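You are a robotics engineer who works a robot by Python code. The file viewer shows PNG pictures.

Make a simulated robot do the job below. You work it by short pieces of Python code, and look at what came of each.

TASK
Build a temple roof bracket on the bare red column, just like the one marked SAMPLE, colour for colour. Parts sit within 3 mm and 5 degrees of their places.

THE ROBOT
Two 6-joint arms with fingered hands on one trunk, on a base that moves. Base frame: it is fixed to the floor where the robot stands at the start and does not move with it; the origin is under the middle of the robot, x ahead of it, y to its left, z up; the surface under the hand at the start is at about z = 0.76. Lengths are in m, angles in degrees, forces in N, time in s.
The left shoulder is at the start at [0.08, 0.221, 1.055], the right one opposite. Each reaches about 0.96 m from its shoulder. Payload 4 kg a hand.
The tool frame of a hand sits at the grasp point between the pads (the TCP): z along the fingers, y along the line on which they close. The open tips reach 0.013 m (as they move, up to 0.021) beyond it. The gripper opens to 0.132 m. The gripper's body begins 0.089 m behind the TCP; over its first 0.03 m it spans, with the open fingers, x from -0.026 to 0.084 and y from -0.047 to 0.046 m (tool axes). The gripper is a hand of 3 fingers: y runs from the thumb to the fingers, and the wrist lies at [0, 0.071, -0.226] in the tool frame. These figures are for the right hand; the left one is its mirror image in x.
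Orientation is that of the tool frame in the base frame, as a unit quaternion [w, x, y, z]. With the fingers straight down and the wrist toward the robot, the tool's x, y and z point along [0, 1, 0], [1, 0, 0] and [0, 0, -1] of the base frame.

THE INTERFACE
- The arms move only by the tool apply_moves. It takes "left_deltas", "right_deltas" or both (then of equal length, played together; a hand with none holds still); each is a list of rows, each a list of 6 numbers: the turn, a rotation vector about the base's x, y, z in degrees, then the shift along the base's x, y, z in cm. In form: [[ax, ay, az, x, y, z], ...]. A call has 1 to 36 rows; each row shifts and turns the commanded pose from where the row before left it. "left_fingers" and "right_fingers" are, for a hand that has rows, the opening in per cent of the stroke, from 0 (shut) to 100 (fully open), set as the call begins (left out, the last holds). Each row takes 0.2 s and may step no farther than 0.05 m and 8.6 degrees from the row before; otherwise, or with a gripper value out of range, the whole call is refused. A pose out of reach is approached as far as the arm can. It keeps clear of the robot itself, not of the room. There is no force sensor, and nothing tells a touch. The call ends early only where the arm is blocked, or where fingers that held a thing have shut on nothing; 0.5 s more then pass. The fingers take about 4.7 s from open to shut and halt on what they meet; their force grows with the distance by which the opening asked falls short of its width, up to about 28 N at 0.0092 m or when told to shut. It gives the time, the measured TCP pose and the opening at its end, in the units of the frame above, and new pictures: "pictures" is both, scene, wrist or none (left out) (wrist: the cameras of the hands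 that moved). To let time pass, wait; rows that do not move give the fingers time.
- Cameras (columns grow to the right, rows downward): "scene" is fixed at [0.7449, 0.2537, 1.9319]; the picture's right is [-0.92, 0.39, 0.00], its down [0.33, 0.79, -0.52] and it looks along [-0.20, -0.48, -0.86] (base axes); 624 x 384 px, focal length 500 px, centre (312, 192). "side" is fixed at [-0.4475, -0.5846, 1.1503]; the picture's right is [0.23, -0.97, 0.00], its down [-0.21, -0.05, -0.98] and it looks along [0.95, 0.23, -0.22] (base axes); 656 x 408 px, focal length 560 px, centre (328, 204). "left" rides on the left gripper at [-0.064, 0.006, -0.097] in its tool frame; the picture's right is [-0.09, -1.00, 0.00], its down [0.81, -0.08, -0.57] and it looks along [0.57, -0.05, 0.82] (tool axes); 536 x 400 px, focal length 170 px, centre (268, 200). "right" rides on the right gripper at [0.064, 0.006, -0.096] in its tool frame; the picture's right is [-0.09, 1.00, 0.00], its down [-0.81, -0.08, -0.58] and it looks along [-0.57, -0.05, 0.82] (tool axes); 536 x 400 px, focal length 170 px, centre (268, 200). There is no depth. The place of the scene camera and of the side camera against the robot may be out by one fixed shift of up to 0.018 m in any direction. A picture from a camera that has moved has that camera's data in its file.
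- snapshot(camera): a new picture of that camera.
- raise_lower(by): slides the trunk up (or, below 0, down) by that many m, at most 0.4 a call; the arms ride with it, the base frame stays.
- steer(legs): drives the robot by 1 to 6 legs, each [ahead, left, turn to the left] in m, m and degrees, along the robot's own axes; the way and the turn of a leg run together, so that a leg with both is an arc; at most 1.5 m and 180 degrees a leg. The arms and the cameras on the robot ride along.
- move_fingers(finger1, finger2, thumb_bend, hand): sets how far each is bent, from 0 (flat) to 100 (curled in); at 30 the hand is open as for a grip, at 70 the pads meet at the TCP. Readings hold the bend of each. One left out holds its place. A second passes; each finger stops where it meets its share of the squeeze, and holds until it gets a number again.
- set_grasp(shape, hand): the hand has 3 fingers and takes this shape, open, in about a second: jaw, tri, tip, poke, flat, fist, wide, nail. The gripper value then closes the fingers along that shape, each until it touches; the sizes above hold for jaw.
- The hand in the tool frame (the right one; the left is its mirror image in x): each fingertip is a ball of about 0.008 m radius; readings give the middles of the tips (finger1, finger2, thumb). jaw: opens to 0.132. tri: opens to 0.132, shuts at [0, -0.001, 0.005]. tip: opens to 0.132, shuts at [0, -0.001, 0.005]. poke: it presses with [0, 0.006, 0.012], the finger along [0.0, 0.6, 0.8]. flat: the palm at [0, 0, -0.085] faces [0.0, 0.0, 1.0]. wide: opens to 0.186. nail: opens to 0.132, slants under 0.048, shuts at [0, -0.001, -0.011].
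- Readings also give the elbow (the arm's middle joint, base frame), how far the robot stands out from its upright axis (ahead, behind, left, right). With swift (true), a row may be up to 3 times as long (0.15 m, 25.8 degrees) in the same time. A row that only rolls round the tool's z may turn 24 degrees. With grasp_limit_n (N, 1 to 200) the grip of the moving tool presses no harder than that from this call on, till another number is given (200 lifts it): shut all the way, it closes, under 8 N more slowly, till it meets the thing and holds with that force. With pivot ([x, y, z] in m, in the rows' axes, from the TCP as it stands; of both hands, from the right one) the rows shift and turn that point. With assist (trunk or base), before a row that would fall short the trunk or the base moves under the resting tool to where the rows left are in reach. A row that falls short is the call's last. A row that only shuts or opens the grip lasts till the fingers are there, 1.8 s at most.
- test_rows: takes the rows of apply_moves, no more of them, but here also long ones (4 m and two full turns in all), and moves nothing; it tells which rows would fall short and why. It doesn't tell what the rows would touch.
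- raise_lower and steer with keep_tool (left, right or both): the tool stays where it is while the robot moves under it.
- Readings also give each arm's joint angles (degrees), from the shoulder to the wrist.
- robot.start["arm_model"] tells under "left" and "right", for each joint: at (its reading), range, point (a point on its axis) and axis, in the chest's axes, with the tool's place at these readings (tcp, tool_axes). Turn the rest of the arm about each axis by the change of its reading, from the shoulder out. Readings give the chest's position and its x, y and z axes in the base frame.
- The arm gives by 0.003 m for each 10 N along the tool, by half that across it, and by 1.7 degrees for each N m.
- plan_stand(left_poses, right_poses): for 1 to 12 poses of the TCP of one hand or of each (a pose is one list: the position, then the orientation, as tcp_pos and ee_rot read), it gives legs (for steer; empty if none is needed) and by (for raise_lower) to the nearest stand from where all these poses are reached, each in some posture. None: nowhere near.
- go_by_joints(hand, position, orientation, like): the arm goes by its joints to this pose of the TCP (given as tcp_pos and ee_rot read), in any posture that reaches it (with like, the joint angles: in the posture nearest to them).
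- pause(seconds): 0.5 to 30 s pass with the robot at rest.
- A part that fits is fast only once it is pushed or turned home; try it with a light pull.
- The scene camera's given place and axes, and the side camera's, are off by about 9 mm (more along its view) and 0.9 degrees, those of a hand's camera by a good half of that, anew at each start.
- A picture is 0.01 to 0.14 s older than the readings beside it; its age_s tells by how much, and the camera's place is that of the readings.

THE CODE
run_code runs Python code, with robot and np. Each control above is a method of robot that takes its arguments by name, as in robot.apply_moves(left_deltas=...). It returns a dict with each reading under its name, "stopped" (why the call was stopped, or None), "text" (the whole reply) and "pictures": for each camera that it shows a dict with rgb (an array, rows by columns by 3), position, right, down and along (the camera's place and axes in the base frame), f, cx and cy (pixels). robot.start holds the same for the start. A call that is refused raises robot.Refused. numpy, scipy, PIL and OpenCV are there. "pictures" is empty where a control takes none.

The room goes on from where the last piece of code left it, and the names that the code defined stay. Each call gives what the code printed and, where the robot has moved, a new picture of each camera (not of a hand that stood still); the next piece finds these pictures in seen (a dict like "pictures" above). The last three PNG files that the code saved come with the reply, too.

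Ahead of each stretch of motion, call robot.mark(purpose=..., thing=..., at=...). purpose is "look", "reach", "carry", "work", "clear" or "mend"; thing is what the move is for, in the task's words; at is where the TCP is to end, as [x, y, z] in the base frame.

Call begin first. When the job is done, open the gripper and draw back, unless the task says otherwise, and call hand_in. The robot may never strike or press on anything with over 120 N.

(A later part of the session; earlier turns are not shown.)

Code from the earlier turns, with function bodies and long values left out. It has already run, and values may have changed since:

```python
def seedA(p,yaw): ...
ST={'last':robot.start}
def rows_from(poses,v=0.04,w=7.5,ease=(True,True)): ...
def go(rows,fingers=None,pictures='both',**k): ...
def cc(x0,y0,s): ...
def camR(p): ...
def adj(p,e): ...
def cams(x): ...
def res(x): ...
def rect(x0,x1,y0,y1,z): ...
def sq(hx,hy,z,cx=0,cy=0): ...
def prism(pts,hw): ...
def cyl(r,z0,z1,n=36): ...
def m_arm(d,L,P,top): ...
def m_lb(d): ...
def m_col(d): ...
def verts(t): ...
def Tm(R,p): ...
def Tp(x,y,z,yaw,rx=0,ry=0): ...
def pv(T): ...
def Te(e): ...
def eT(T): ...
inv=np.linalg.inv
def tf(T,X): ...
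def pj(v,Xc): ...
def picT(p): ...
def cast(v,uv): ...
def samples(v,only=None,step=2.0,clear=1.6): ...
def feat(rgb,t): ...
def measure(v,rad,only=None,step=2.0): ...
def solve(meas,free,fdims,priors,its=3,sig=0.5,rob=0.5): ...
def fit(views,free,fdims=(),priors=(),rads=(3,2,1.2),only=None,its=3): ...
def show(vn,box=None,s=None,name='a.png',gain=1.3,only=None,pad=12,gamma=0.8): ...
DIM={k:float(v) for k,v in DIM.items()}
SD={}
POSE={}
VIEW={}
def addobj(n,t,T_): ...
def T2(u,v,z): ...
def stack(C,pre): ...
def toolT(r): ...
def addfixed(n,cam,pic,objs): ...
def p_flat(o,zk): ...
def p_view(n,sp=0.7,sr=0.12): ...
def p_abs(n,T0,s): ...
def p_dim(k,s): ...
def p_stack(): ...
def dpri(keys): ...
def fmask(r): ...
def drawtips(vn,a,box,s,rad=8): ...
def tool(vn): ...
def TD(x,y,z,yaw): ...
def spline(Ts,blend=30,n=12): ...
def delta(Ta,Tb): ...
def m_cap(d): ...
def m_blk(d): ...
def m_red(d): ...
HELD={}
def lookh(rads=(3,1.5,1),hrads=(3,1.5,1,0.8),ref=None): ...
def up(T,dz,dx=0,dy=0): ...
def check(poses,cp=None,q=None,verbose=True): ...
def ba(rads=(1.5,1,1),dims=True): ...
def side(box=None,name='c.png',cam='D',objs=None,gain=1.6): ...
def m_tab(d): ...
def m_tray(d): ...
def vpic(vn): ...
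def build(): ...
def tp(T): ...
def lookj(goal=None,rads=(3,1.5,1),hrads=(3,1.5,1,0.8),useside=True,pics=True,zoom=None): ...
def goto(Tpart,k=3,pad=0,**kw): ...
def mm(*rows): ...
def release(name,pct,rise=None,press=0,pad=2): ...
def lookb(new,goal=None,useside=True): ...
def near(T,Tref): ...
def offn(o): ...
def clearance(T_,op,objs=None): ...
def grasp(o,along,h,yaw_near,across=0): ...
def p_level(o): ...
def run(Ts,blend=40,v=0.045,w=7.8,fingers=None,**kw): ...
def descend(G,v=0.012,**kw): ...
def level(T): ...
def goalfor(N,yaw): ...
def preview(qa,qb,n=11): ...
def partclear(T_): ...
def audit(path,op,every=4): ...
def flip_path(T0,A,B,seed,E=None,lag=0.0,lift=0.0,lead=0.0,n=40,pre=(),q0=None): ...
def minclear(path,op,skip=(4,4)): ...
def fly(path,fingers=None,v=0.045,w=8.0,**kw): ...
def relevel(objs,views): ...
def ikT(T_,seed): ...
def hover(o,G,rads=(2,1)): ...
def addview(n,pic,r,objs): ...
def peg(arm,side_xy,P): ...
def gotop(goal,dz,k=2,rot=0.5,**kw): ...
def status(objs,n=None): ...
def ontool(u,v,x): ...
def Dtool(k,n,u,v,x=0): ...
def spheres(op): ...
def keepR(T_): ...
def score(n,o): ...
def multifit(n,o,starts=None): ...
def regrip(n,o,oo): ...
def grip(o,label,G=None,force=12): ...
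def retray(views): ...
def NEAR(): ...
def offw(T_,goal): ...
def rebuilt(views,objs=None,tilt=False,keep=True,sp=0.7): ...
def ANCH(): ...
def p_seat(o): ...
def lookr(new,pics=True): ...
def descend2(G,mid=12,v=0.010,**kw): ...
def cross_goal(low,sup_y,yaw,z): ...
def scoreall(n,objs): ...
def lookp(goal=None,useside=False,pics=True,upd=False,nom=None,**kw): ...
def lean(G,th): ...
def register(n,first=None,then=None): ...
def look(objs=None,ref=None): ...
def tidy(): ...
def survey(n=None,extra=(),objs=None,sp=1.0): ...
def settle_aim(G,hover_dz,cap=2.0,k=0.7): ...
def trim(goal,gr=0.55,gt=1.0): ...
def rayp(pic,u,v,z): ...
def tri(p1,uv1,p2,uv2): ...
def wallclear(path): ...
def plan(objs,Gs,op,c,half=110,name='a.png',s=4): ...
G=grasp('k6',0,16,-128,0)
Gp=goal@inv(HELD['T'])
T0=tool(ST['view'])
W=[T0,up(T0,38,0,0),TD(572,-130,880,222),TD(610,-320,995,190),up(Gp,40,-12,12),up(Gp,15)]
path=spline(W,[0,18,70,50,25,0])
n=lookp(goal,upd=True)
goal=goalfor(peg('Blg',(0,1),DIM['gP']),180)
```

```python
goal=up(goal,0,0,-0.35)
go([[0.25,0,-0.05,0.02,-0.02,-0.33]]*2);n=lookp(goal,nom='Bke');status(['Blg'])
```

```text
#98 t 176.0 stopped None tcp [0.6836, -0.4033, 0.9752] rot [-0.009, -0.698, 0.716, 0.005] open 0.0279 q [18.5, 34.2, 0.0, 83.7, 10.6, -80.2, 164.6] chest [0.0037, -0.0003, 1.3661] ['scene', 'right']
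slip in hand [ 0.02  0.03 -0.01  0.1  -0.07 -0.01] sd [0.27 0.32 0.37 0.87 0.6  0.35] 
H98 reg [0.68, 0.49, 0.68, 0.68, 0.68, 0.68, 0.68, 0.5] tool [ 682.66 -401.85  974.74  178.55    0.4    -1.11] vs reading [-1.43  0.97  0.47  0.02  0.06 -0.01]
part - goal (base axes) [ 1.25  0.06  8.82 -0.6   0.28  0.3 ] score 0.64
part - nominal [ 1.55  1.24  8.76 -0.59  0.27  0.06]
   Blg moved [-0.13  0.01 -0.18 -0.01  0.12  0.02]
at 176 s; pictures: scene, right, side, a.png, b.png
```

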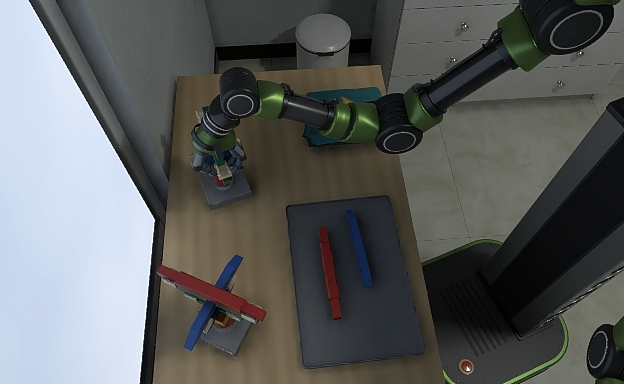

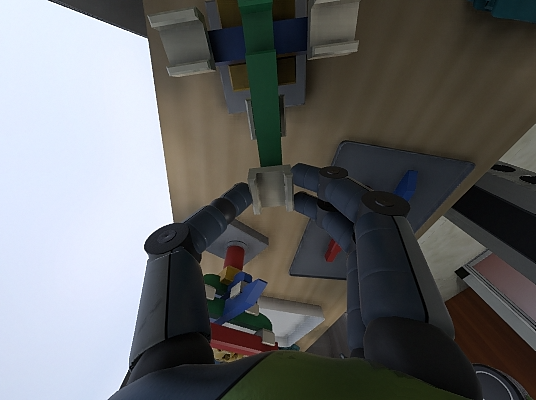

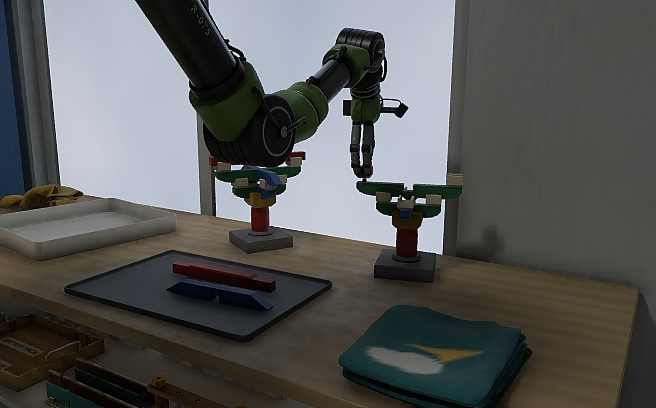

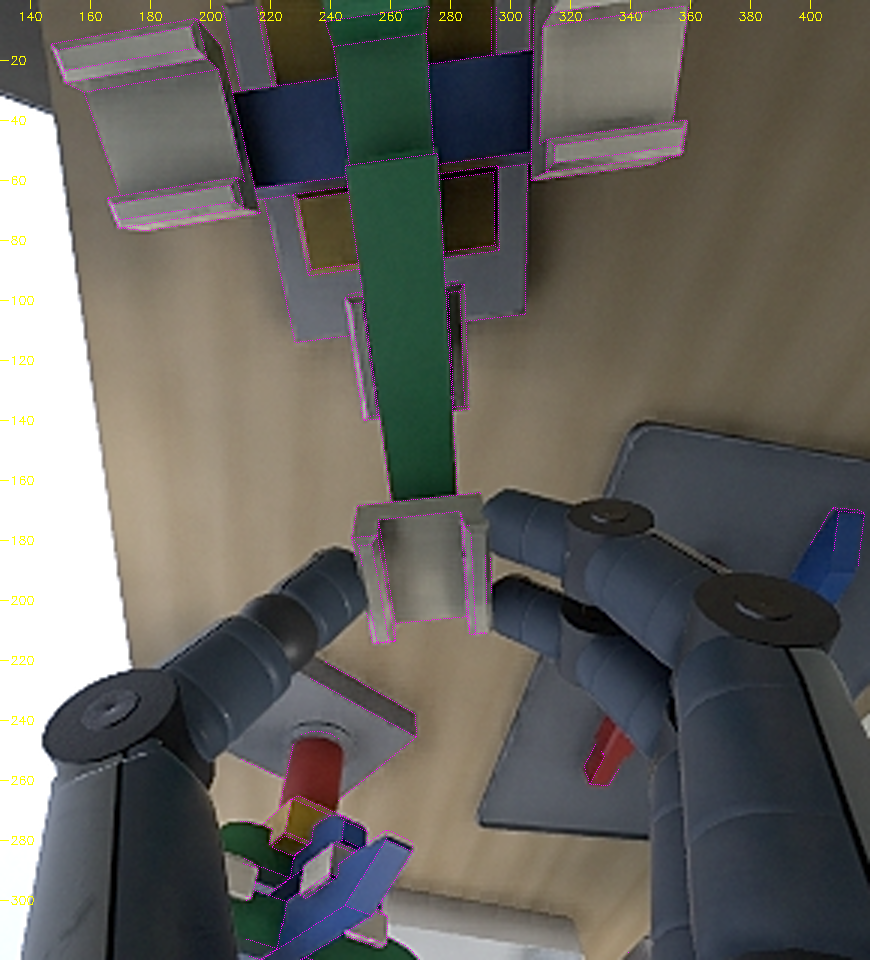

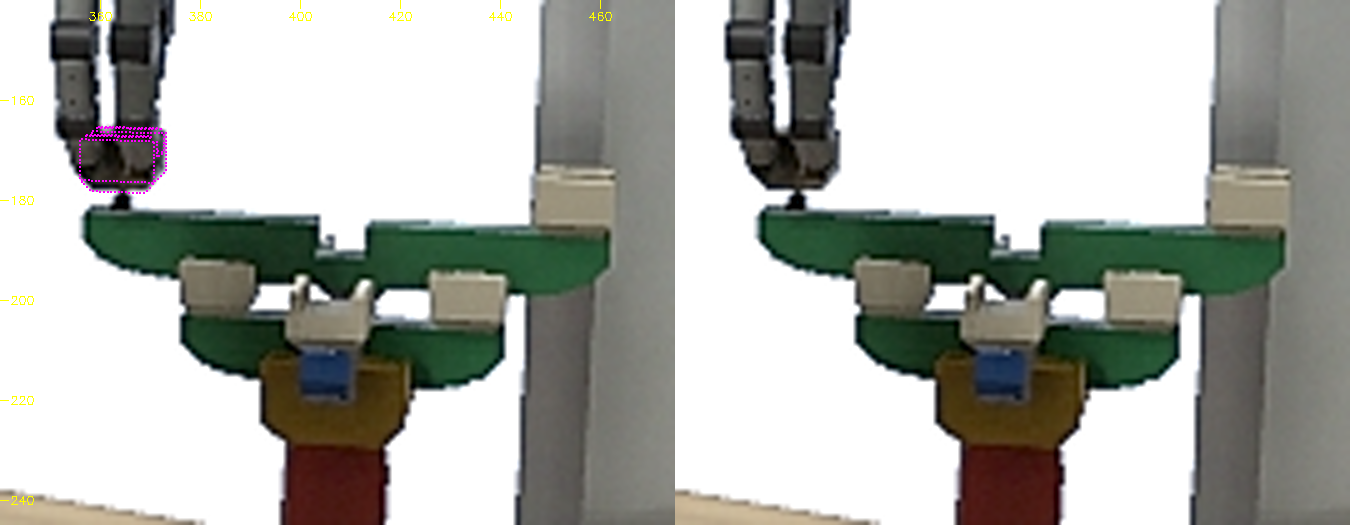

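```python
go(mm((-0.8,0.0,-1.6)));n=lookp(goal,nom='Bke',pics=False);status(['Blg'])
```

```text
#99 t 176.4 stopped None tcp [0.6833, -0.4032, 0.9748] rot [-0.008, -0.698, 0.716, 0.005] open 0.0279 q [18.5, 34.1, 0.0, 83.8, 10.6, -80.1, 164.6] chest [0.0036, -0.0002, 1.3661] ['scene', 'right']
slip in hand [ 0.03 -0.01  0.05 -0.02  0.02 -0.01] sd [0.27 0.32 0.37 0.86 0.58 0.35] 
H99 reg [0.71, 0.5, 0.71, 0.71, 0.71, 0.71, 0.71, 0.5] tool [ 682.33 -401.7   974.4   178.56    0.4    -1.08] vs reading [-1.48  1.    0.41 -0.03  0.14 -0.02]
part - goal (base axes) [ 0.92  0.18  8.54 -0.58  0.27  0.31] score 0.67
part - nominal [ 1.22  1.36  8.48 -0.57  0.26  0.06]
   Blg moved [-0.13  0.02 -0.14  0.01  0.14  0.01]
at 176 s; pictures: scene, side
```

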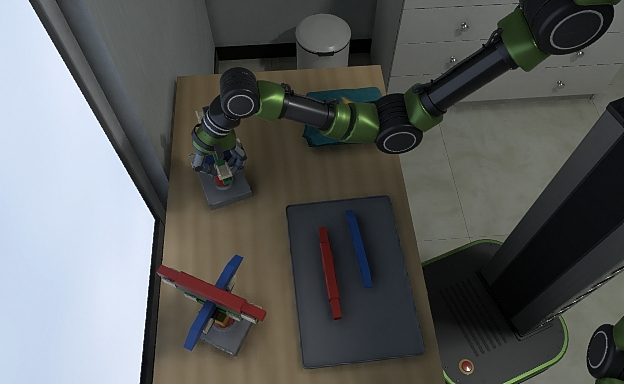

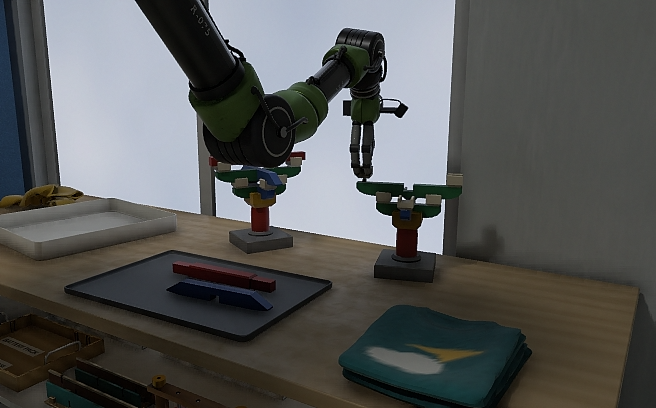

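```python
go(mm((-0.15,-0.1,-0.8),(0,0,-0.8)));n=lookp(goal,nom='Bke',pics=False);status(['Blg'])
```

```text
#100 t 177.1 stopped None tcp [0.6817, -0.4029, 0.9696] rot [-0.009, -0.698, 0.716, 0.005] open 0.0274 q [18.6, 33.9, 0.0, 83.5, 10.7, -79.7, 164.4] chest [0.0037, -0.0002, 1.3661] ['scene', 'right']
slip in hand [-0.2  -0.01  0.32 -1.44  1.26 -0.24] sd [0.27 0.34 0.39 0.89 0.56 0.36] 
H100 reg [0.69, 0.69, 0.69, 0.69, 0.69, 0.69, 0.69, 0.51] tool [ 681.78 -402.42  970.59  178.56    0.36   -1.13] vs reading [-0.47 -0.05 -1.    0.    0.03 -0.02]
part - goal (base axes) [ 0.35 -0.32  5.05  0.74  1.73  0.05] score 0.63
part - nominal [ 0.65  0.86  4.99  0.74  1.73 -0.19]
   Blg moved [-0.16 -0.04 -0.17 -0.07  0.23 -0.02]
at 177 s; pictures: scene, right, side
```

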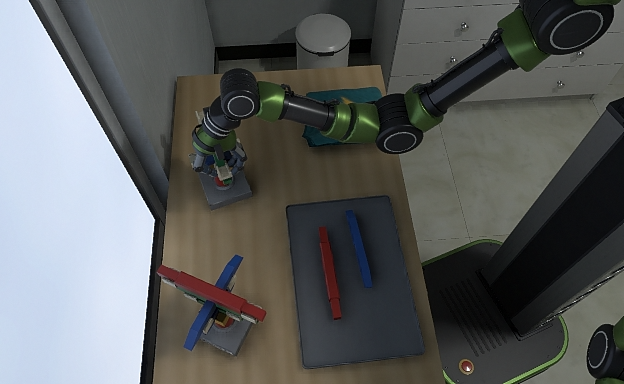

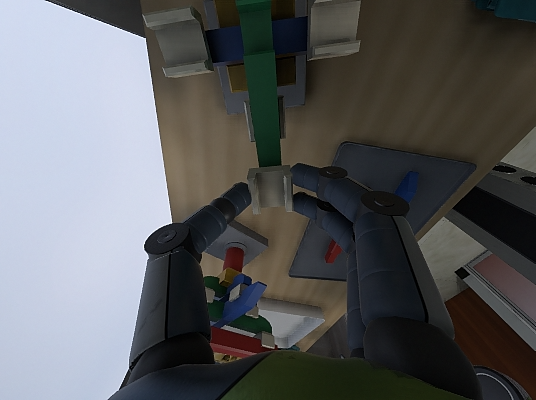

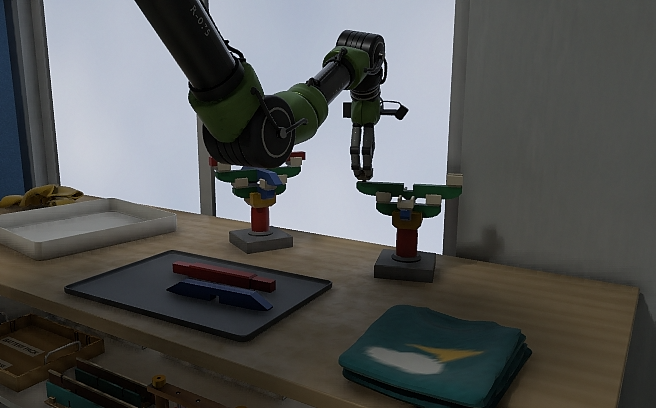

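```python
go([[0,-0.3,0,-0.03,0,-0.17],[0,-0.3,0,-0.02,-0.11,-0.15]]);n=lookp(goal,nom='Bke',pics=True);status(['Blg','Bkc','Bkd'])
```

```text
#101 t 177.7 stopped None tcp [0.6821, -0.4028, 0.968] rot [-0.004, -0.698, 0.716, 0.003] open 0.0274 q [18.7, 33.4, 0.0, 83.8, 11.1, -79.0, 164.3] chest [0.0036, -0.0003, 1.3661] ['scene', 'right']
slip in hand [-0.11  0.01 -0.15 -0.1   0.29 -0.1 ] sd [0.27 0.35 0.4  0.93 0.55 0.38] 
H101 reg [0.68, 0.68, 0.68, 0.68, 0.68, 0.68, 0.68, 0.68] tool [ 681.64 -402.26  968.05  178.58    0.12   -0.52] vs reading [-0.52  0.48 -0.04  0.05  0.03 -0.04]
part - goal (base axes) [ 0.43  0.04  2.35  1.26  1.21 -0.03] score 0.67
part - nominal [ 0.73  1.21  2.3   1.26  1.21 -0.27]
   Blg moved [ 0.02 -0.09 -0.19 -0.07  0.23 -0.2 ]
   Bkc moved [-0.07 -0.04 -0.   -0.09  0.18 -0.01]
   Bkd moved [-0.03 -0.01 -0.16 -0.05  0.01  0.01]
at 178 s; pictures: scene, side, a.png, b.png
```

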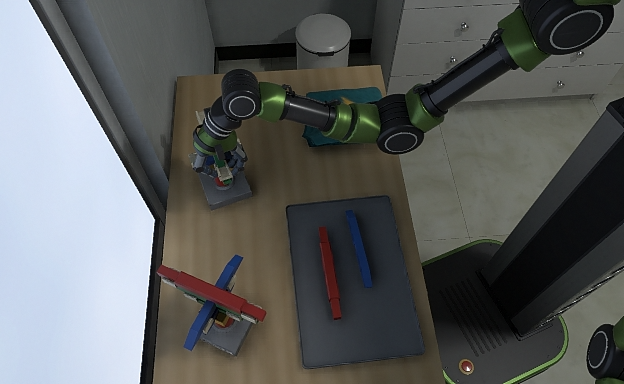

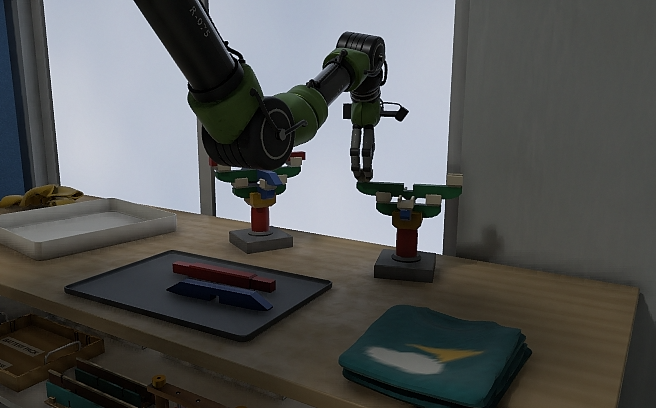

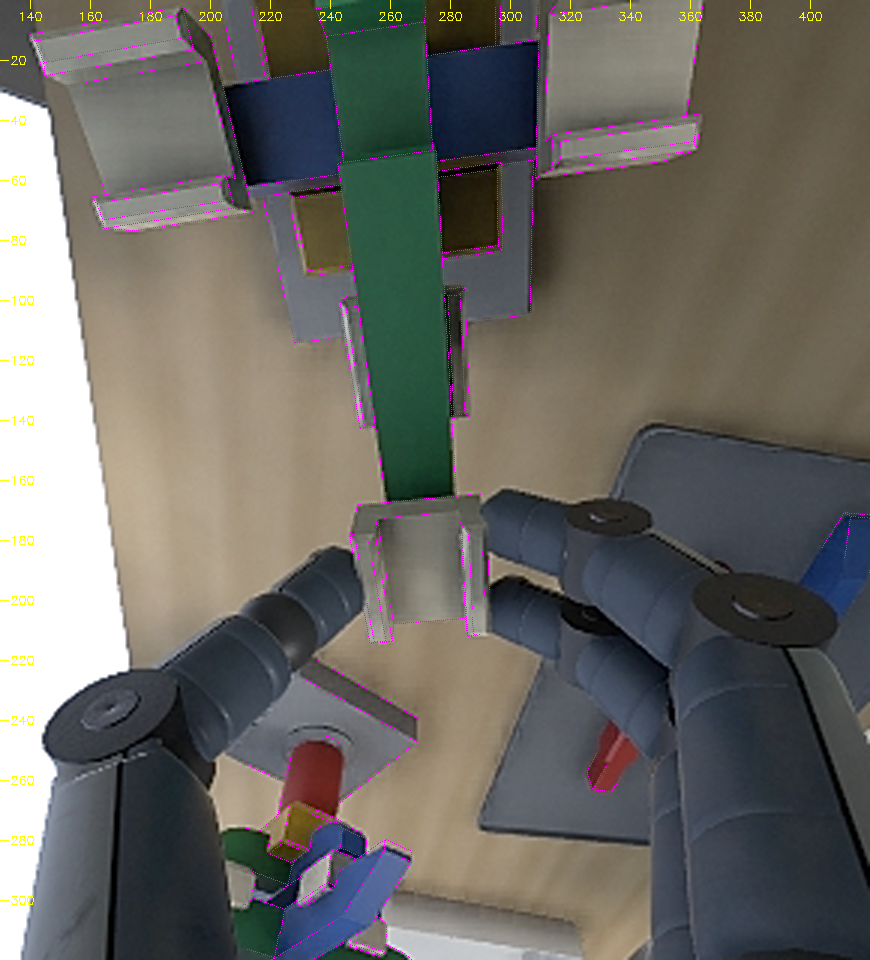

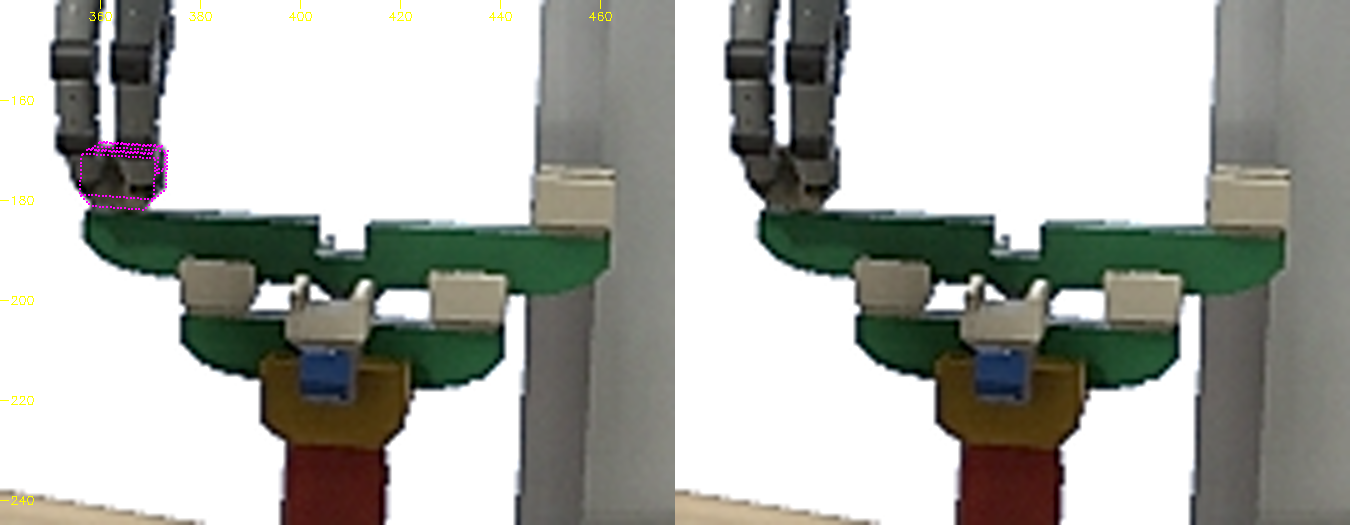

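```python
keep={o:POSE[o].copy() for o in ['Blg']}
for vs in (['H93'],['H97','H98','H99'],['D93'],['D97'],['H93','H97','D93','D97']):
    for v in vs:
        if v[0]=='D': VIEW[v]['skip']=[x for x in VIEW[v]['objs'] if x!='Blg']
    fit(vs,['Blg'],[],[p_abs('Blg',keep['Blg'],[3,0.2,0.2,0.2,0.2,0.2])],only=['Blg'],rads=(2,1.2,1));print(vs,offn('Blg'),SD['Blg'].round(2));POSE.update(keep)
go(mm((-0.4,-0.9,-0.6),(-0.35,-0.8,-0.5)));n=lookp(goal,nom='Bke',pics=False);status(['Blg','Bkc','Bkd'])
```

```text
['H93'] [-0.18  0.66 -0.09  0.06 -0.06 -0.22] [0.2  0.1  0.18 0.18 0.14 0.07]
['H97', 'H98', 'H99'] [-0.1   1.47  0.18 -0.33 -0.01 -0.24] [0.08 0.05 0.15 0.14 0.17 0.04]
['D93'] [-0.11  0.8  -0.15 -0.05  0.02 -0.23] [0.29 0.2  0.13 0.2  0.13 0.2 ]
['D97'] [-0.11  0.78 -0.14 -0.04  0.02 -0.23] [0.29 0.2  0.13 0.2  0.13 0.2 ]
['H93', 'H97', 'D93', 'D97'] [-0.11  1.44 -0.29 -0.02  0.02 -0.23] [0.06 0.06 0.09 0.16 0.09 0.05]
#102 t 178.4 stopped None tcp [0.679, -0.4045, 0.9656] rot [-0.003, -0.698, 0.716, 0.004] open 0.0274 q [19.0, 33.1, 0.0, 84.0, 11.3, -79.0, 164.1] chest [0.0036, -0.0002, 1.3661] ['scene', 'right']
slip in hand [-0.23  0.13 -0.09  0.32  0.47 -0.03] sd [0.25 0.35 0.38 0.93 0.53 0.37] 
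H102 reg [0.63, 0.63, 0.63, 0.63, 0.63, 0.63, 0.63, 0.44] tool [ 680.11 -403.94  967.09  178.57    0.08   -0.54] vs reading [-0.59 -1.08 -1.5   0.03  0.16 -0.03]
part - goal (base axes) [-0.98 -1.4   1.32  1.76  0.9  -0.07] score 0.69
part - nominal [-0.68 -0.22  1.26  1.76  0.9  -0.31]
   Blg moved [-1.03  0.21 -0.14 -0.18 -0.05  0.28]
   Bkc moved [ 0.06 -0.03 -0.16  0.01  0.16  0.01]
   Bkd moved [ 0.11 -0.04 -0.2   0.   -0.08 -0.01]
at 178 s; pictures: scene, side
```

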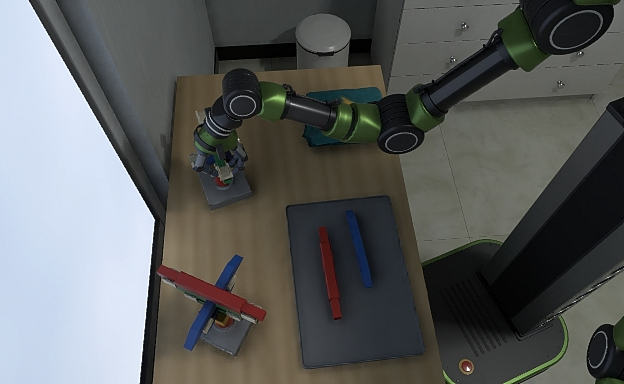

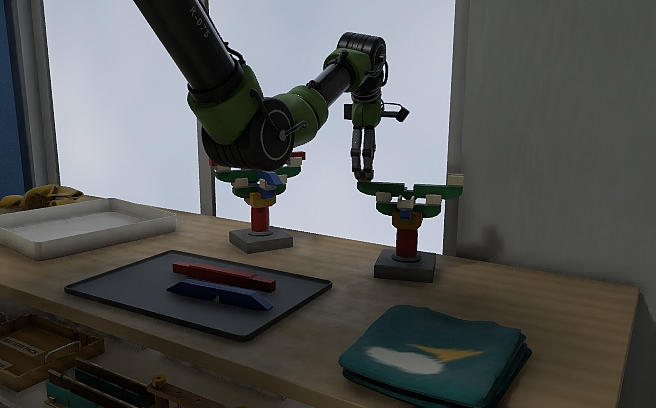

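```python
go(mm((0.15,-0.45,-0.6)));n=lookp(goal,nom='Bke',pics=False);status(['Blg'])
POSE['Blg']=POSE['Blg']@Tp(-1.2,0,0,0.25);POSE['Bkf']=up(POSE['Bkf'],0,0.3,-1.1)
release('Bke',31,rise=34,pad=1);n=lookr('Bke')
```

```text
#103 t 178.8 stopped None tcp [0.6805, -0.4057, 0.9652] rot [-0.003, -0.698, 0.716, 0.004] open 0.0274 q [19.0, 33.2, 0.0, 83.7, 11.3, -78.9, 164.0] chest [0.0037, -0.0002, 1.3661] ['scene', 'right']
slip in hand [ 0.04 -0.02 -0.06 -0.05 -0.16  0.  ] sd [0.26 0.35 0.39 0.93 0.54 0.38] 
H103 reg [0.63, 0.63, 0.63, 0.63, 0.63, 0.63, 0.63, 0.45] tool [ 680.67 -404.7   966.21  178.55    0.09   -0.57] vs reading [-1.01 -0.14 -1.01 -0.    0.17 -0.01]
part - goal (base axes) [-0.44 -2.19  0.37  1.59  0.99 -0.08] score 0.67
part - nominal [-0.14 -1.02  0.31  1.6   0.99 -0.33]
   Blg moved [-1.74  0.24 -0.13 -0.15 -0.05  0.15]
#104 t 181.1 stopped None tcp [0.6819, -0.4062, 1.0006] rot [-0.003, -0.698, 0.716, 0.002] open 0.0407 q [19.1, 35.6, 0.0, 85.7, 11.2, -83.1, 164.9] chest [0.0037, -0.0003, 1.3661] ['scene', 'right']
H104 reg [0.65, 0.65, 0.65, 0.65, 0.65, 0.65, 0.65, 0.65] tool [ 682.28 -405.76 1000.72  178.57    0.15   -0.51] vs reading [-0.44 -0.36 -0.12 -0.1   0.07 -0.03]
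   Bcap off nominal [-0.21 -0.05  0.01  0.01 -0.    0.08] change [-0.02 -0.01 -0.01 -0.09] sd [0.14 0.09 0.13]
   Bsg off nominal [-0.28 -0.54 -0.03  0.01 -0.01 -0.42] change [-0.02 -0.02 -0.01 -0.1 ] sd [0.25 0.29 1.12]
   Bkb off nominal [-0.38 -0.41 -0.02  0.01 -0.01  1.01] change [-0.02 -0.04  0.    0.32] sd [0.27 0.29 1.3 ]
   Bka off nominal [-0.1  -0.73 -0.02  0.01 -0.01 -0.33] change [-0.02 -0.04 -0.01  0.1 ] sd [0.17 0.15 0.6 ]
   Bsb off nominal [ 0.19 -0.38 -0.01  0.01 -0.01 -0.16] change [-0.01 -0.03  0.    0.  ] sd [0.3  0.09 0.11]
   Bkc off nominal [ 0.07 -0.75 -0.    0.01 -0.    0.9 ] change [-0.07 -0.05 -0.01 -0.  ] sd [0.12 0.09 0.19]
   Bkd off nominal [ 0.22 -0.12 -0.01  0.01 -0.   -0.06] change [-0.04 -0.03 -0.   -0.01] sd [0.12 0.09 0.17]
   Blg off nominal [-0.52 -0.72 -0.09  0.01 -0.   -0.07] change [-0.06  0.29  0.   -0.01] sd [0.1  0.11 0.08]
   Bkf off nominal [-0.17 -0.63 -0.04  0.01 -0.01 -0.47] change [-0.03 -0.01 -0.01 -0.1 ] sd [0.29 0.3  1.43]
   Bke off nominal [-0.08 -1.49 -0.12  0.01 -0.01 -0.87] change [-0.04 -0.07 -0.01 -0.03] sd [0.13 0.11 0.35]
  scores {'Bcap': 0.48, 'Bsg': 0.0, 'Bkb': 0.0, 'Bka': 0.4, 'Bsb': 0.7, 'Bkc': 0.63, 'Bkd': 0.72, 'Blg': 0.58, 'Bkf': 0.0, 'Bke': 0.65}
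free fit Bke [-0.22 -1.38 -0.71 -0.32  0.4  -0.84] sd [0.21 0.31 0.26 0.84 0.61 0.39]
at 181 s; pictures: scene, right, side, a.png, b.png
```

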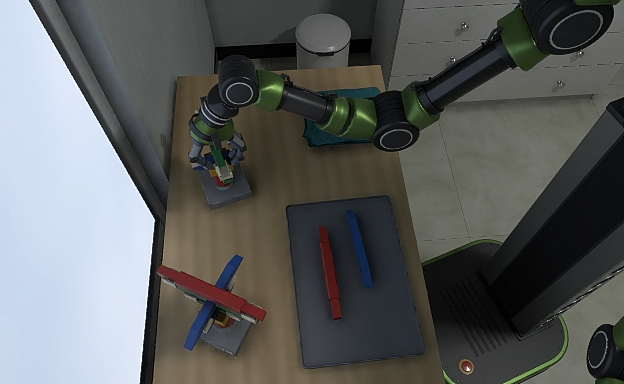

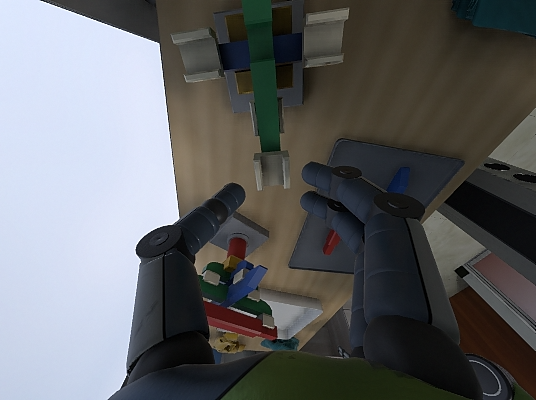

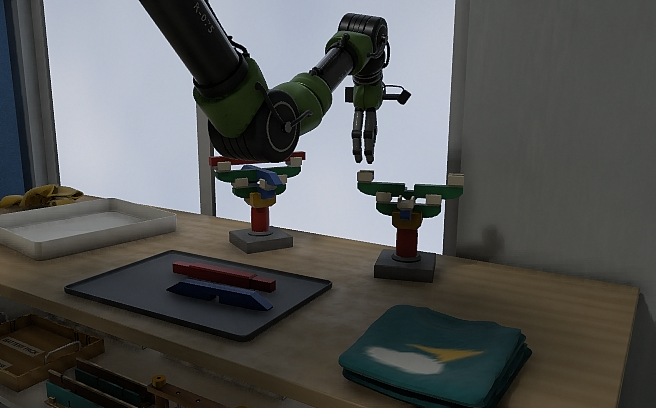

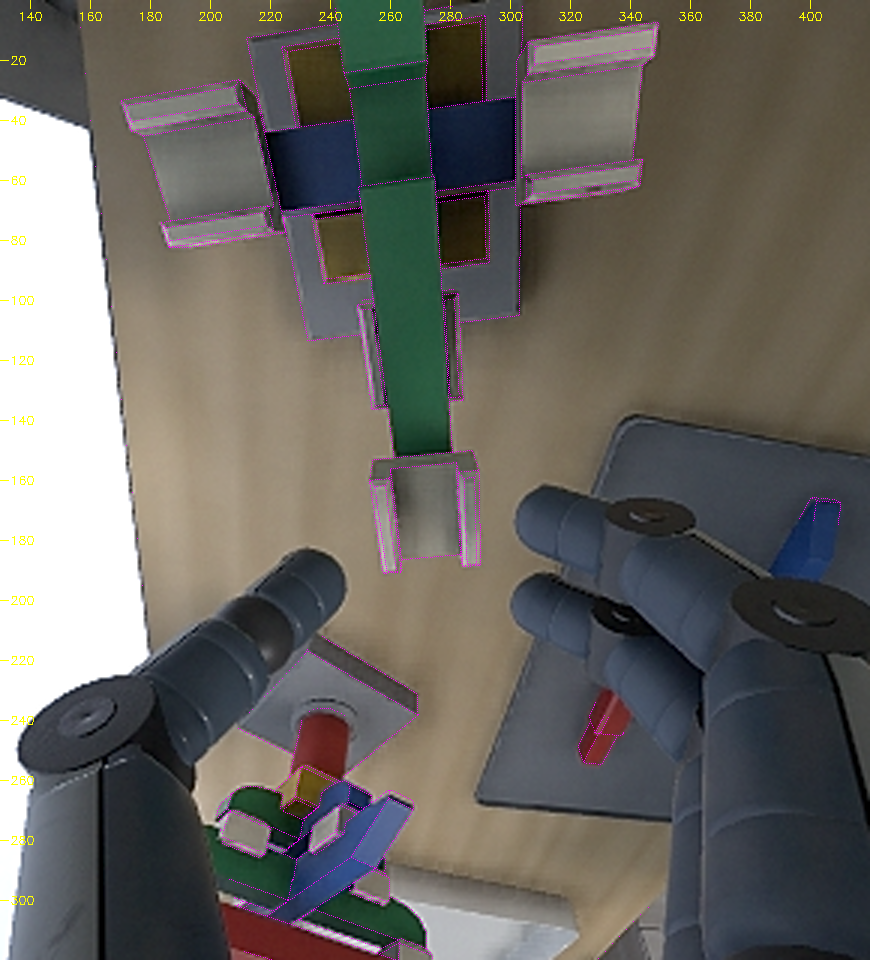

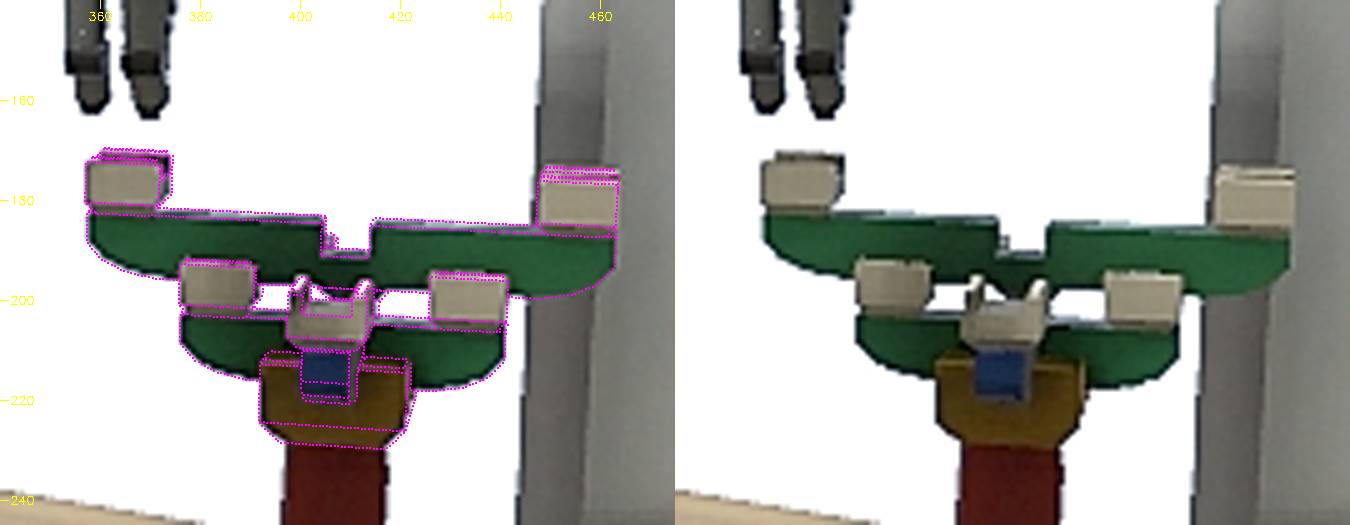

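```python
NB=stack(POSE['col'],'B')
def ikA(T_,yaw): return ikT(T_,seedA(T_[:3,3]/1000,yaw))
for o,y,h in (('lb',-12,20),('red',-15,12)):
    for al in (-30,0,30):
        G=grasp(o,al,h,y);print(o,al,tp(G).round(),ikA(G,y),ikA(up(G,30),y),list(clearance(G,34).items())[:4])
for y in (-90,90):
    for dx in (-28,0,28):
        G=TD(680.5+dx,-493,944,y);print('lb place',y,dx,ikA(G,y),ikA(up(G,60),y),list(clearance(G,28).items())[:3])
for y in (0,):
    for dy in (-30,0,30,50):
        G=TD(680.5,-493+dy,977,y);print('red place',y,dy,ikA(G,y),ikA(up(G,40),y),list(clearance(G,34).items())[:3],tf(inv(POSE['tab'])@G,[0,71,-226]).round())
```

```text
lb -30 [ 421. -214.  790.  -12.   -0.    0.] (array([   2.,    4.,  100.,   11., -115.,   17.]), False) (array([   2.,    5.,  107.,   13., -115.,   19.]), False) [('lb', (8.6, 'f1')), ('tray', (12.4, 'f2')), ('tab', (16.2, 'f2')), ('red', (23.1, 'f1'))]
lb 0 [ 427. -185.  790.  -12.   -0.    0.] (array([  -2.,    5.,   98.,   15., -115.,   23.]), False) (array([  -1.,    6.,  104.,   17., -115.,   25.]), False) [('lb', (8.6, 'f1')), ('tray', (12.4, 'f2')), ('tab', (16.2, 'f2')), ('red', (23.3, 'f2'))]
lb 30 [ 434. -156.  790.  -12.   -0.    0.] (array([  -6.,    7.,   96.,   18., -115.,   28.]), False) (array([  -5.,    8.,  102.,   20., -115.,   31.]), False) [('lb', (8.6, 'f1')), ('tray', (12.5, 'f2')), ('tab', (16.2, 'f2')), ('red', (24.6, 'f2'))]
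red -30 [ 514. -182.  782.  -15.   -0.    0.] (array([  -2.,   19.,   76.,   15., -115.,   23.]), False) (array([  -2.,   19.,   83.,   16., -115.,   25.]), False) [('red', (4.6, 'th')), ('tray', (5.0, 'f2')), ('tab', (8.8, 'f2')), ('lb', (28.0, 'th'))]
red 0 [ 522. -153.  782.  -15.   -0.    0.] (array([  -5.,   21.,   73.,   17., -115.,   27.]), False) (array([  -5.,   21.,   80.,   19., -115.,   29.]), False) [('red', (4.6, 'th')), ('tray', (4.9, 'f2')), ('tab', (8.7, 'f2')), ('lb', (29.0, 'th'))]
red 30 [ 529. -124.  782.  -15.   -0.    0.] (array([  -9.,   23.,   70.,   19., -115.,   30.]), False) (array([  -8.,   23.,   76.,   21., -115.,   33.]), False) [('red', (4.6, 'th')), ('tray', (4.8, 'f2')), ('tab', (8.7, 'f2')), ('lb', (30.1, 'th'))]
lb place -90 -28 (array([  31.,   53.,   43.,   37., -114.,   69.]), True) (array([  31.,   54.,   51.,   40., -115.,   76.]), False) [('Blg', (-1.7, 'f1')), ('Bkd', (6.2, 'f2')), ('Bkb', (9.9, 'f1'))]
lb place -90 0 (array([  30.,   63.,   24.,   35., -106.,   64.]), True) (array([  30.,   61.,   38.,   38., -115.,   72.]), False) [('Blg', (-8.4, 'th')), ('Bkb', (9.8, 'f1')), ('Bka', (10.3, 'th'))]
lb place -90 28 (array([  29.,   64.,   22.,   35., -105.,   65.]), False) (array([  29.,   76.,    7.,   35., -102.,   63.]), False) [('Blg', (-0.2, 'f2')), ('Bkc', (5.0, 'f1')), ('Bkb', (9.7, 'f2'))]
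lb place 90 -28 (array([  19.,   39.,   68.,  -37.,  -92., -116.]), True) (array([  19.,   42.,   73.,  -38.,  -98., -121.]), True) [('Blg', (-1.1, 'f2')), ('Bkd', (5.7, 'f1')), ('Bka', (9.3, 'f2'))]
lb place 90 0 (array([  19.,   45.,   59.,  -38.,  -89., -113.]), True) (array([  19.,   47.,   65.,  -38.,  -95., -118.]), True) [('Blg', (-8.4, 'th')), ('Bka', (8.9, 'f2')), ('Bkb', (10.5, 'th'))]
lb place 90 28 (array([  18.,   51.,   47.,  -38.,  -85., -109.]), True) (array([  18.,   52.,   54.,  -38.,  -92., -114.]), True) [('Blg', (-0.8, 'f1')), ('Bkc', (6.9, 'th')), ('Bka', (8.9, 'f1'))]
red place 0 -30 (array([  24.,   74.,    7.,  -17., -110.,  -27.]), False) (array([  24.,   76.,   11.,  -19., -114.,  -29.]), False) [('Blg', (23.7, 'th')), ('Bkf', (27.9, 'f2')), ('Bkc', (37.0, 'f1'))] [413.  78. 442.]
red place 0 0 (array([  22.,   69.,   17.,  -16., -115.,  -26.]), False) (array([  22.,   72.,   17.,  -17., -115.,  -27.]), False) [('Blg', (23.8, 'f1')), ('Bkc', (37.0, 'f1')), ('Bkd', (38.1, 'th'))] [442.  87. 442.]
red place 0 30 (array([  20.,   68.,   18.,  -15., -115.,  -24.]), False) (array([  20.,   80.,    2.,  -15., -115.,  -22.]), False) [('Blg', (23.6, 'f1')), ('Bke', (24.9, 'f1')), ('Bka', (37.1, 'f1'))] [470.  97. 442.]
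red place 0 50 (array([  18.,   71.,   13.,  -14., -115.,  -21.]), False) (array([  18.,   68.,   26.,  -16., -115.,  -25.]), False) [('Bke', (7.4, 'f1')), ('Blg', (23.4, 'f1')), ('Bka', (37.0, 'f1'))] [489. 103. 442.]
at 181 s; pictures: none, as the robot has not moved
```

```python
sB=[-10,12,110,158,90,25]
Nlb=NB['Blb'][1];Nred=NB['Bred'][1]
for al in (32,35,40):
    for th in (0,-4,4):
        G=lean(grasp('lb',al,20,168),th);Th=inv(G)@POSE['lb'];c=[Nlb@Tp(0,0,0,a)@inv(Th) for a in (0,180)];Gp=min(c,key=lambda X:abs((tp(X)[3]-90+180)%360-180))
        print('lb',al,th,ikT(G,sB),ikT(up(G,25),sB)[0][3],'| place',tp(Gp).round(),ikT(Gp,[18,51,47,142,85,70]),list(clearance(Gp,15).items())[:2])
for al in (0,15,30):
    for th in (0,-4,4):
        G=lean(grasp('red',al,12,165),th);Th=inv(G)@POSE['red'];c=[Nred@Tp(0,0,0,a)@inv(Th) for a in (0,180)];Gp=min(c,key=lambda X:abs((tp(X)[3]-180+180)%360-180))
        print('red',al,th,ikT(G,sB),ikT(up(G,25),sB)[0][3],'| place',tp(Gp).round(),ikT(Gp,[28,38,70,18,-75,155]),list(clearance(Gp,24).items())[:2])
```

```text
lb 32 0 (array([-16., -13., 113., 160.,  65.,  31.]), True) 161.0 | place [ 713. -493.  944.   89.    0.    0.] (array([ 18.,  52.,  45., 142.,  85.,  72.]), True) [('Bkc', (3.1, 'f2')), ('Blg', (3.6, 'f1'))]
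lb 32 -4 (array([-14., -14., 114., 164.,  62.,  30.]), False) 164.0 | place [ 712. -493.  944.   89.   -4.    0.] (array([ 18.,  48.,  52., 143.,  84.,  72.]), True) [('Blg', (3.1, 'f1')), ('Bkc', (3.8, 'th'))]
lb 32 4 (array([-19., -12., 112., 156.,  68.,  32.]), True) 156.0 | place [ 713. -493.  944.   89.    4.    0.] (array([ 17.,  57.,  35., 141.,  84.,  73.]), True) [('Bkc', (2.3, 'f2')), ('Blg', (3.6, 'f1'))]
lb 35 0 (array([-17., -13., 113., 160.,  65.,  32.]), True) 161.0 | place [ 716. -493.  944.   89.    0.    0.] (array([ 18.,  53.,  43., 142.,  84.,  73.]), True) [('Bkc', (3.1, 'f2')), ('Blg', (6.6, 'f1'))]
lb 35 -4 (array([-14., -14., 114., 164.,  63.,  30.]), False) 164.0 | place [ 715. -493.  944.   89.   -4.    0.] (array([ 18.,  49.,  51., 143.,  84.,  73.]), True) [('Bkc', (3.4, 'th')), ('Blg', (6.1, 'f1'))]
lb 35 4 (array([-19., -12., 112., 156.,  68.,  33.]), True) 156.0 | place [ 716. -493.  944.   89.    4.    0.] (array([ 17.,  58.,  33., 140.,  83.,  74.]), True) [('Bkc', (2.3, 'f2')), ('Blg', (6.6, 'f1'))]
lb 40 0 (array([-18., -13., 113., 159.,  66.,  33.]), True) 160.0 | place [ 721. -493.  944.   89.    0.    0.] (array([ 17.,  54.,  40., 142.,  83.,  74.]), True) [('Bkc', (3.1, 'f2')), ('Blg', (11.6, 'f1'))]
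lb 40 -4 (array([-15., -14., 114., 164.,  63.,  31.]), True) 164.0 | place [ 720. -493.  944.   89.   -4.    0.] (array([ 18.,  50.,  49., 143.,  83.,  74.]), True) [('Bkc', (3.4, 'th')), ('Blg', (11.1, 'f1'))]
lb 40 4 (array([-20., -11., 111., 155.,  68.,  34.]), True) 156.0 | place [ 721. -493.  944.   89.    4.    0.] (array([ 17.,  61.,  28., 140.,  81.,  76.]), True) [('Bkc', (2.3, 'f2')), ('Blg', (11.6, 'f1'))]
red 0 0 (array([-13.,  -0.,  99., 160.,  64.,  31.]), True) 161.0 | place [ 681. -493.  976.  179.   -0.    0.] (array([ 27.,  39.,  75.,  17., -77., 155.]), True) [('Blg', (20.4, 'f1')), ('Bkd', (37.5, 'f1'))]
red 0 -4 (array([-11.,  -1., 100., 164.,  62.,  30.]), False) 164.0 | place [ 681. -493.  976.  179.   -4.    0.] (array([ 29.,  40.,  73.,  21., -78., 156.]), True) [('Blg', (19.6, 'f1')), ('Bkd', (36.7, 'f1'))]
red 0 4 (array([-15.,   1.,  98., 156.,  66.,  32.]), True) 157.0 | place [ 681. -493.  976.  179.    4.    0.] (array([ 26.,  38.,  77.,  14., -77., 155.]), True) [('Blg', (19.7, 'f2')), ('Bkd', (36.7, 'f2'))]
red 15 0 (array([-15.,   1.,  98., 159.,  64.,  33.]), True) 160.0 | place [ 681. -478.  976.  179.   -0.    0.] (array([ 26.,  38.,  77.,  16., -78., 157.]), True) [('Blg', (20.5, 'f2')), ('Bka', (36.2, 'f2'))]
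red 15 -4 (array([-13.,  -0.,  99., 163.,  62.,  32.]), True) 164.0 | place [ 681. -478.  976.  179.   -4.    0.] (array([ 27.,  39.,  75.,  20., -78., 157.]), True) [('Blg', (20.2, 'f1')), ('Bka', (37.0, 'f2'))]
red 15 4 (array([-17.,   2.,  96., 155.,  67.,  34.]), True) 156.0 | place [ 681. -478.  976.  179.    4.    0.] (array([ 24.,  37.,  79.,  13., -77., 156.]), True) [('Blg', (19.7, 'f2')), ('Bka', (35.4, 'f2'))]
red 30 0 (array([-17.,   2.,  96., 158.,  65.,  35.]), True) 159.0 | place [ 681. -463.  976.  179.   -0.    0.] (array([ 25.,  37.,  79.,  16., -78., 158.]), True) [('Blg', (20.4, 'f1')), ('Bke', (24.3, 'f2'))]
red 30 -4 (array([-15.,   1.,  98., 162.,  63.,  34.]), True) 163.0 | place [ 681. -463.  976.  179.   -4.    0.] (array([ 26.,  38.,  77.,  19., -79., 159.]), True) [('Blg', (19.6, 'f1')), ('Bke', (24.4, 'f2'))]
red 30 4 (array([-19.,   4.,  95., 154.,  67.,  36.]), True) 155.0 | place [ 681. -463.  976.  179.    4.    0.] (array([ 23.,  36.,  80.,  12., -77., 158.]), True) [('Blg', (19.7, 'f2')), ('Bke', (24.3, 'f2'))]
at 181 s; pictures: none, as the robot has not moved
```

```python
G=grasp('lb',33.5,20,168);T0=tool(ST['view'])
for A,B,lag,lead,lift in [(up(T0,8,-10,0),up(G,105,-45,-40)@Tp(0,0,0,8),-1,-0.9,-2),(up(T0,8,-10,0),up(G,80,-25,-20)@Tp(0,0,0,6),-1,-0.9,-2),(up(T0,8,-10,0),up(G,60,-10,-5)@Tp(0,0,0,4),-1,-0.6,-2),(up(T0,8,-10,0),up(G,60,-10,-5)@Tp(0,0,0,4),-1,-0.9,-4)]:
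    path,Q=flip_path(T0,A,B,sB,E=up(G,25),lag=lag,lead=lead,lift=lift);minclear(path,36,(2,4));print(len(rows_from(path,v=0.045,w=8.0)),wallclear(path))
    print([tuple((p*1000).round().astype(int).tolist()) for p,R in path[::5]])
```

```text
from [ 19.  35.  88.  11. -85. 165.] to [-13. -17. 134. 159.  83.  29.]
[('Bke', (7.5, 'f1')), ('Blg', (27.3, 'f1')), ('lb', (51.3, 'th')), ('Bka', (59.1, 'f1')), ('tray', (77.5, 'f1'))] [('Xlb', (116.9, 'f2'))]
28 180.6
[(682, -406, 1001), (691, -363, 994), (688, -317, 1026), (656, -304, 1085), (609, -326, 1122), (564, -351, 1103), (524, -340, 1033), (472, -278, 950), (399, -197, 894), (417, -167, 845)]
from [ 19.  35.  88.  11. -85. 165.] to [-15. -15. 128. 159.  79.  31.]
[('Bke', (3.9, 'f1')), ('Blg', (24.1, 'f1')), ('lb', (55.1, 'th')), ('Bka', (57.1, 'f1')), ('Bsg', (76.8, 'f1'))] [('Xlb', (106.5, 'f2'))]
26 180.6
[(682, -406, 1001), (692, -362, 989), (693, -316, 1011), (669, -301, 1059), (629, -317, 1089), (589, -337, 1069), (550, -322, 1003), (496, -259, 923), (419, -177, 868), (434, -152, 815)]
from [ 19.  35.  88.  11. -85. 165.] to [-17. -13. 123. 159.  76.  32.]
[('Bke', (5.3, 'f1')), ('Blg', (25.0, 'f1')), ('lb', (50.6, 'f1')), ('Bka', (58.4, 'f1')), ('red', (63.7, 'th'))] [('Xlb', (79.0, 'f2'))]
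25 180.6
[(682, -406, 1001), (695, -351, 985), (700, -290, 998), (681, -265, 1038), (648, -277, 1063), (612, -297, 1042), (572, -288, 978), (513, -234, 901), (433, -163, 848)]
from [ 19.  35.  88.  11. -85. 165.] to [-17. -13. 123. 159.  76.  32.]
[('Bke', (-1.3, 'f1')), ('Blg', (16.0, 'f1')), ('lb', (49.6, 'f1')), ('Bka', (52.5, 'f1')), ('red', (62.9, 'th'))] [('Xlb', (94.4, 'f2'))]
24 180.6
[(682, -406, 1001), (688, -361, 978), (688, -312, 984), (667, -295, 1020), (633, -308, 1043), (596, -325, 1025), (558, -309, 966), (506, -245, 896), (433, -163, 847)]
at 181 s; pictures: none, as the robot has not moved
```

```python
for A,B,lag,lead,lift in [(up(T0,22,-20,35),up(G,70,-15,-15)@Tp(0,0,0,5),-1,-0.9,-3),(up(T0,22,-30,35),up(G,85,-25,-30)@Tp(0,0,0,7),-1,-0.9,-3),(up(T0,22,-30,35),up(G,80,-15,-25)@Tp(0,0,0,6),-0.8,-0.9,-3)]:
    path,Q=flip_path(T0,A,B,sB,E=up(G,25),lag=lag,lead=lead,lift=lift);minclear(path,36,(1,4));print(len(rows_from(path,v=0.045,w=8.0)),wallclear(path),Q.max(0).round())
    print([tuple((p*1000).round().astype(int).tolist()) for p,R in path[::3]])
```

```text
from [ 16.  33.  94.   9. -88. 168.] to [-16. -14. 125. 159.  78.  31.]
[('Bke', (27.5, 'th')), ('Blg', (46.3, 'th')), ('lb', (56.6, 'th')), ('red', (72.0, 'th')), ('Bka', (72.6, 'f1'))] [('Xlb', (85.2, 'f2'))]
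27 180.6 [ 16.  33. 125. 159.  78. 168.]
[(682, -406, 1001), (667, -371, 1016), (677, -338, 999), (684, -304, 993), (683, -277, 1005), (674, -262, 1028), (659, -263, 1053), (640, -275, 1070), (620, -294, 1071), (598, -309, 1053), (576, -312, 1018), (551, -297, 973), (518, -263, 925), (474, -217, 886), (428, -172, 858), (431, -156, 826)]
from [ 16.  32.  96.   9. -89. 168.] to [-14. -15. 129. 159.  80.  30.]
[('Bke', (25.6, 'th')), ('Blg', (44.1, 'th')), ('lb', (59.1, 'th')), ('Bka', (70.2, 'f1')), ('red', (82.5, 'th'))] [('Xlb', (97.6, 'f2'))]
28 180.6 [ 16.  32. 129. 159.  80. 168.]
[(682, -406, 1001), (661, -379, 1016), (663, -349, 1007), (673, -316, 999), (675, -286, 1009), (669, -267, 1034), (655, -264, 1063), (636, -275, 1087), (614, -295, 1095), (592, -315, 1084), (570, -325, 1053), (546, -318, 1008), (517, -291, 958), (479, -248, 914), (430, -199, 882), (419, -170, 851), (434, -152, 815)]
from [ 16.  32.  96.   9. -89. 168.] to [-14. -13. 127. 160.  79.  30.]
[('Bke', (25.6, 'th')), ('Blg', (44.1, 'th')), ('lb', (56.2, 'th')), ('Bka', (70.2, 'f1')), ('red', (75.0, 'th'))] [('Xlb', (97.9, 'f2'))]
28 180.6 [ 16.  32. 127. 160.  79. 168.]
[(682, -406, 1001), (661, -380, 1016), (666, -350, 1010), (682, -318, 1004), (689, -289, 1016), (687, -271, 1041), (676, -268, 1069), (660, -279, 1091), (640, -297, 1098), (618, -316, 1085), (596, -324, 1052), (570, -315, 1006), (538, -287, 955), (495, -243, 910), (441, -194, 877), (425, -167, 848), (434, -152, 815)]
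at 181 s; pictures: none, as the robot has not moved
```

```python
path,Q=flip_path(T0,up(T0,22,-30,35)@Tp(0,0,0,-3),up(G,85,-25,-30)@Tp(0,0,0,7),sB,E=up(G,25),lag=-1,lead=-0.9,lift=-3);minclear(path,36,(1,4))
robot.mark(purpose='reach',thing='long blue arm',at=list(G[:3,3]/1000))
r=fly(path,fingers=19.5);G=hover('lb',G)
```

```text
from [ 17.  32.  96.  11. -90. 166.] to [-14. -15. 129. 159.  80.  30.]
[('Bke', (25.6, 'th')), ('Blg', (44.1, 'th')), ('lb', (59.1, 'th')), ('Bka', (70.1, 'f1')), ('red', (82.5, 'th'))] [('Xlb', (98.4, 'f2'))]
28 every row is in reach
#105 t 187.3 stopped None tcp [0.4296, -0.1512, 0.8143] rot [0.001, -0.626, 0.78, 0.0] open 0.0257 q [-16.9, -13.1, 0.0, 117.6, 160.3, 69.4, 30.7] chest [0.0009, 0.0013, 1.3638] ['scene', 'right']
H105 reg [0.73, 0.73, 0.73, 0.73, 0.73, 0.73, 0.73, 0.73] tool [ 428.86 -150.44  814.62  167.41    0.24    0.07] vs reading [-0.59  0.89 -0.32 -0.    0.33  0.09]
part update [ 0.16 -0.04  0.07 -0.    0.01  0.02]
tool in grasp frame [ -0.63   5.75 -24.96   0.07   0.24   0.4 ] [[0.0124, 0.0212, 0.0045], [-0.0118, 0.0205, 0.0048], [0.0, -0.0219, 0.0038]]
at 187 s; pictures: scene, right, side, a.png
```

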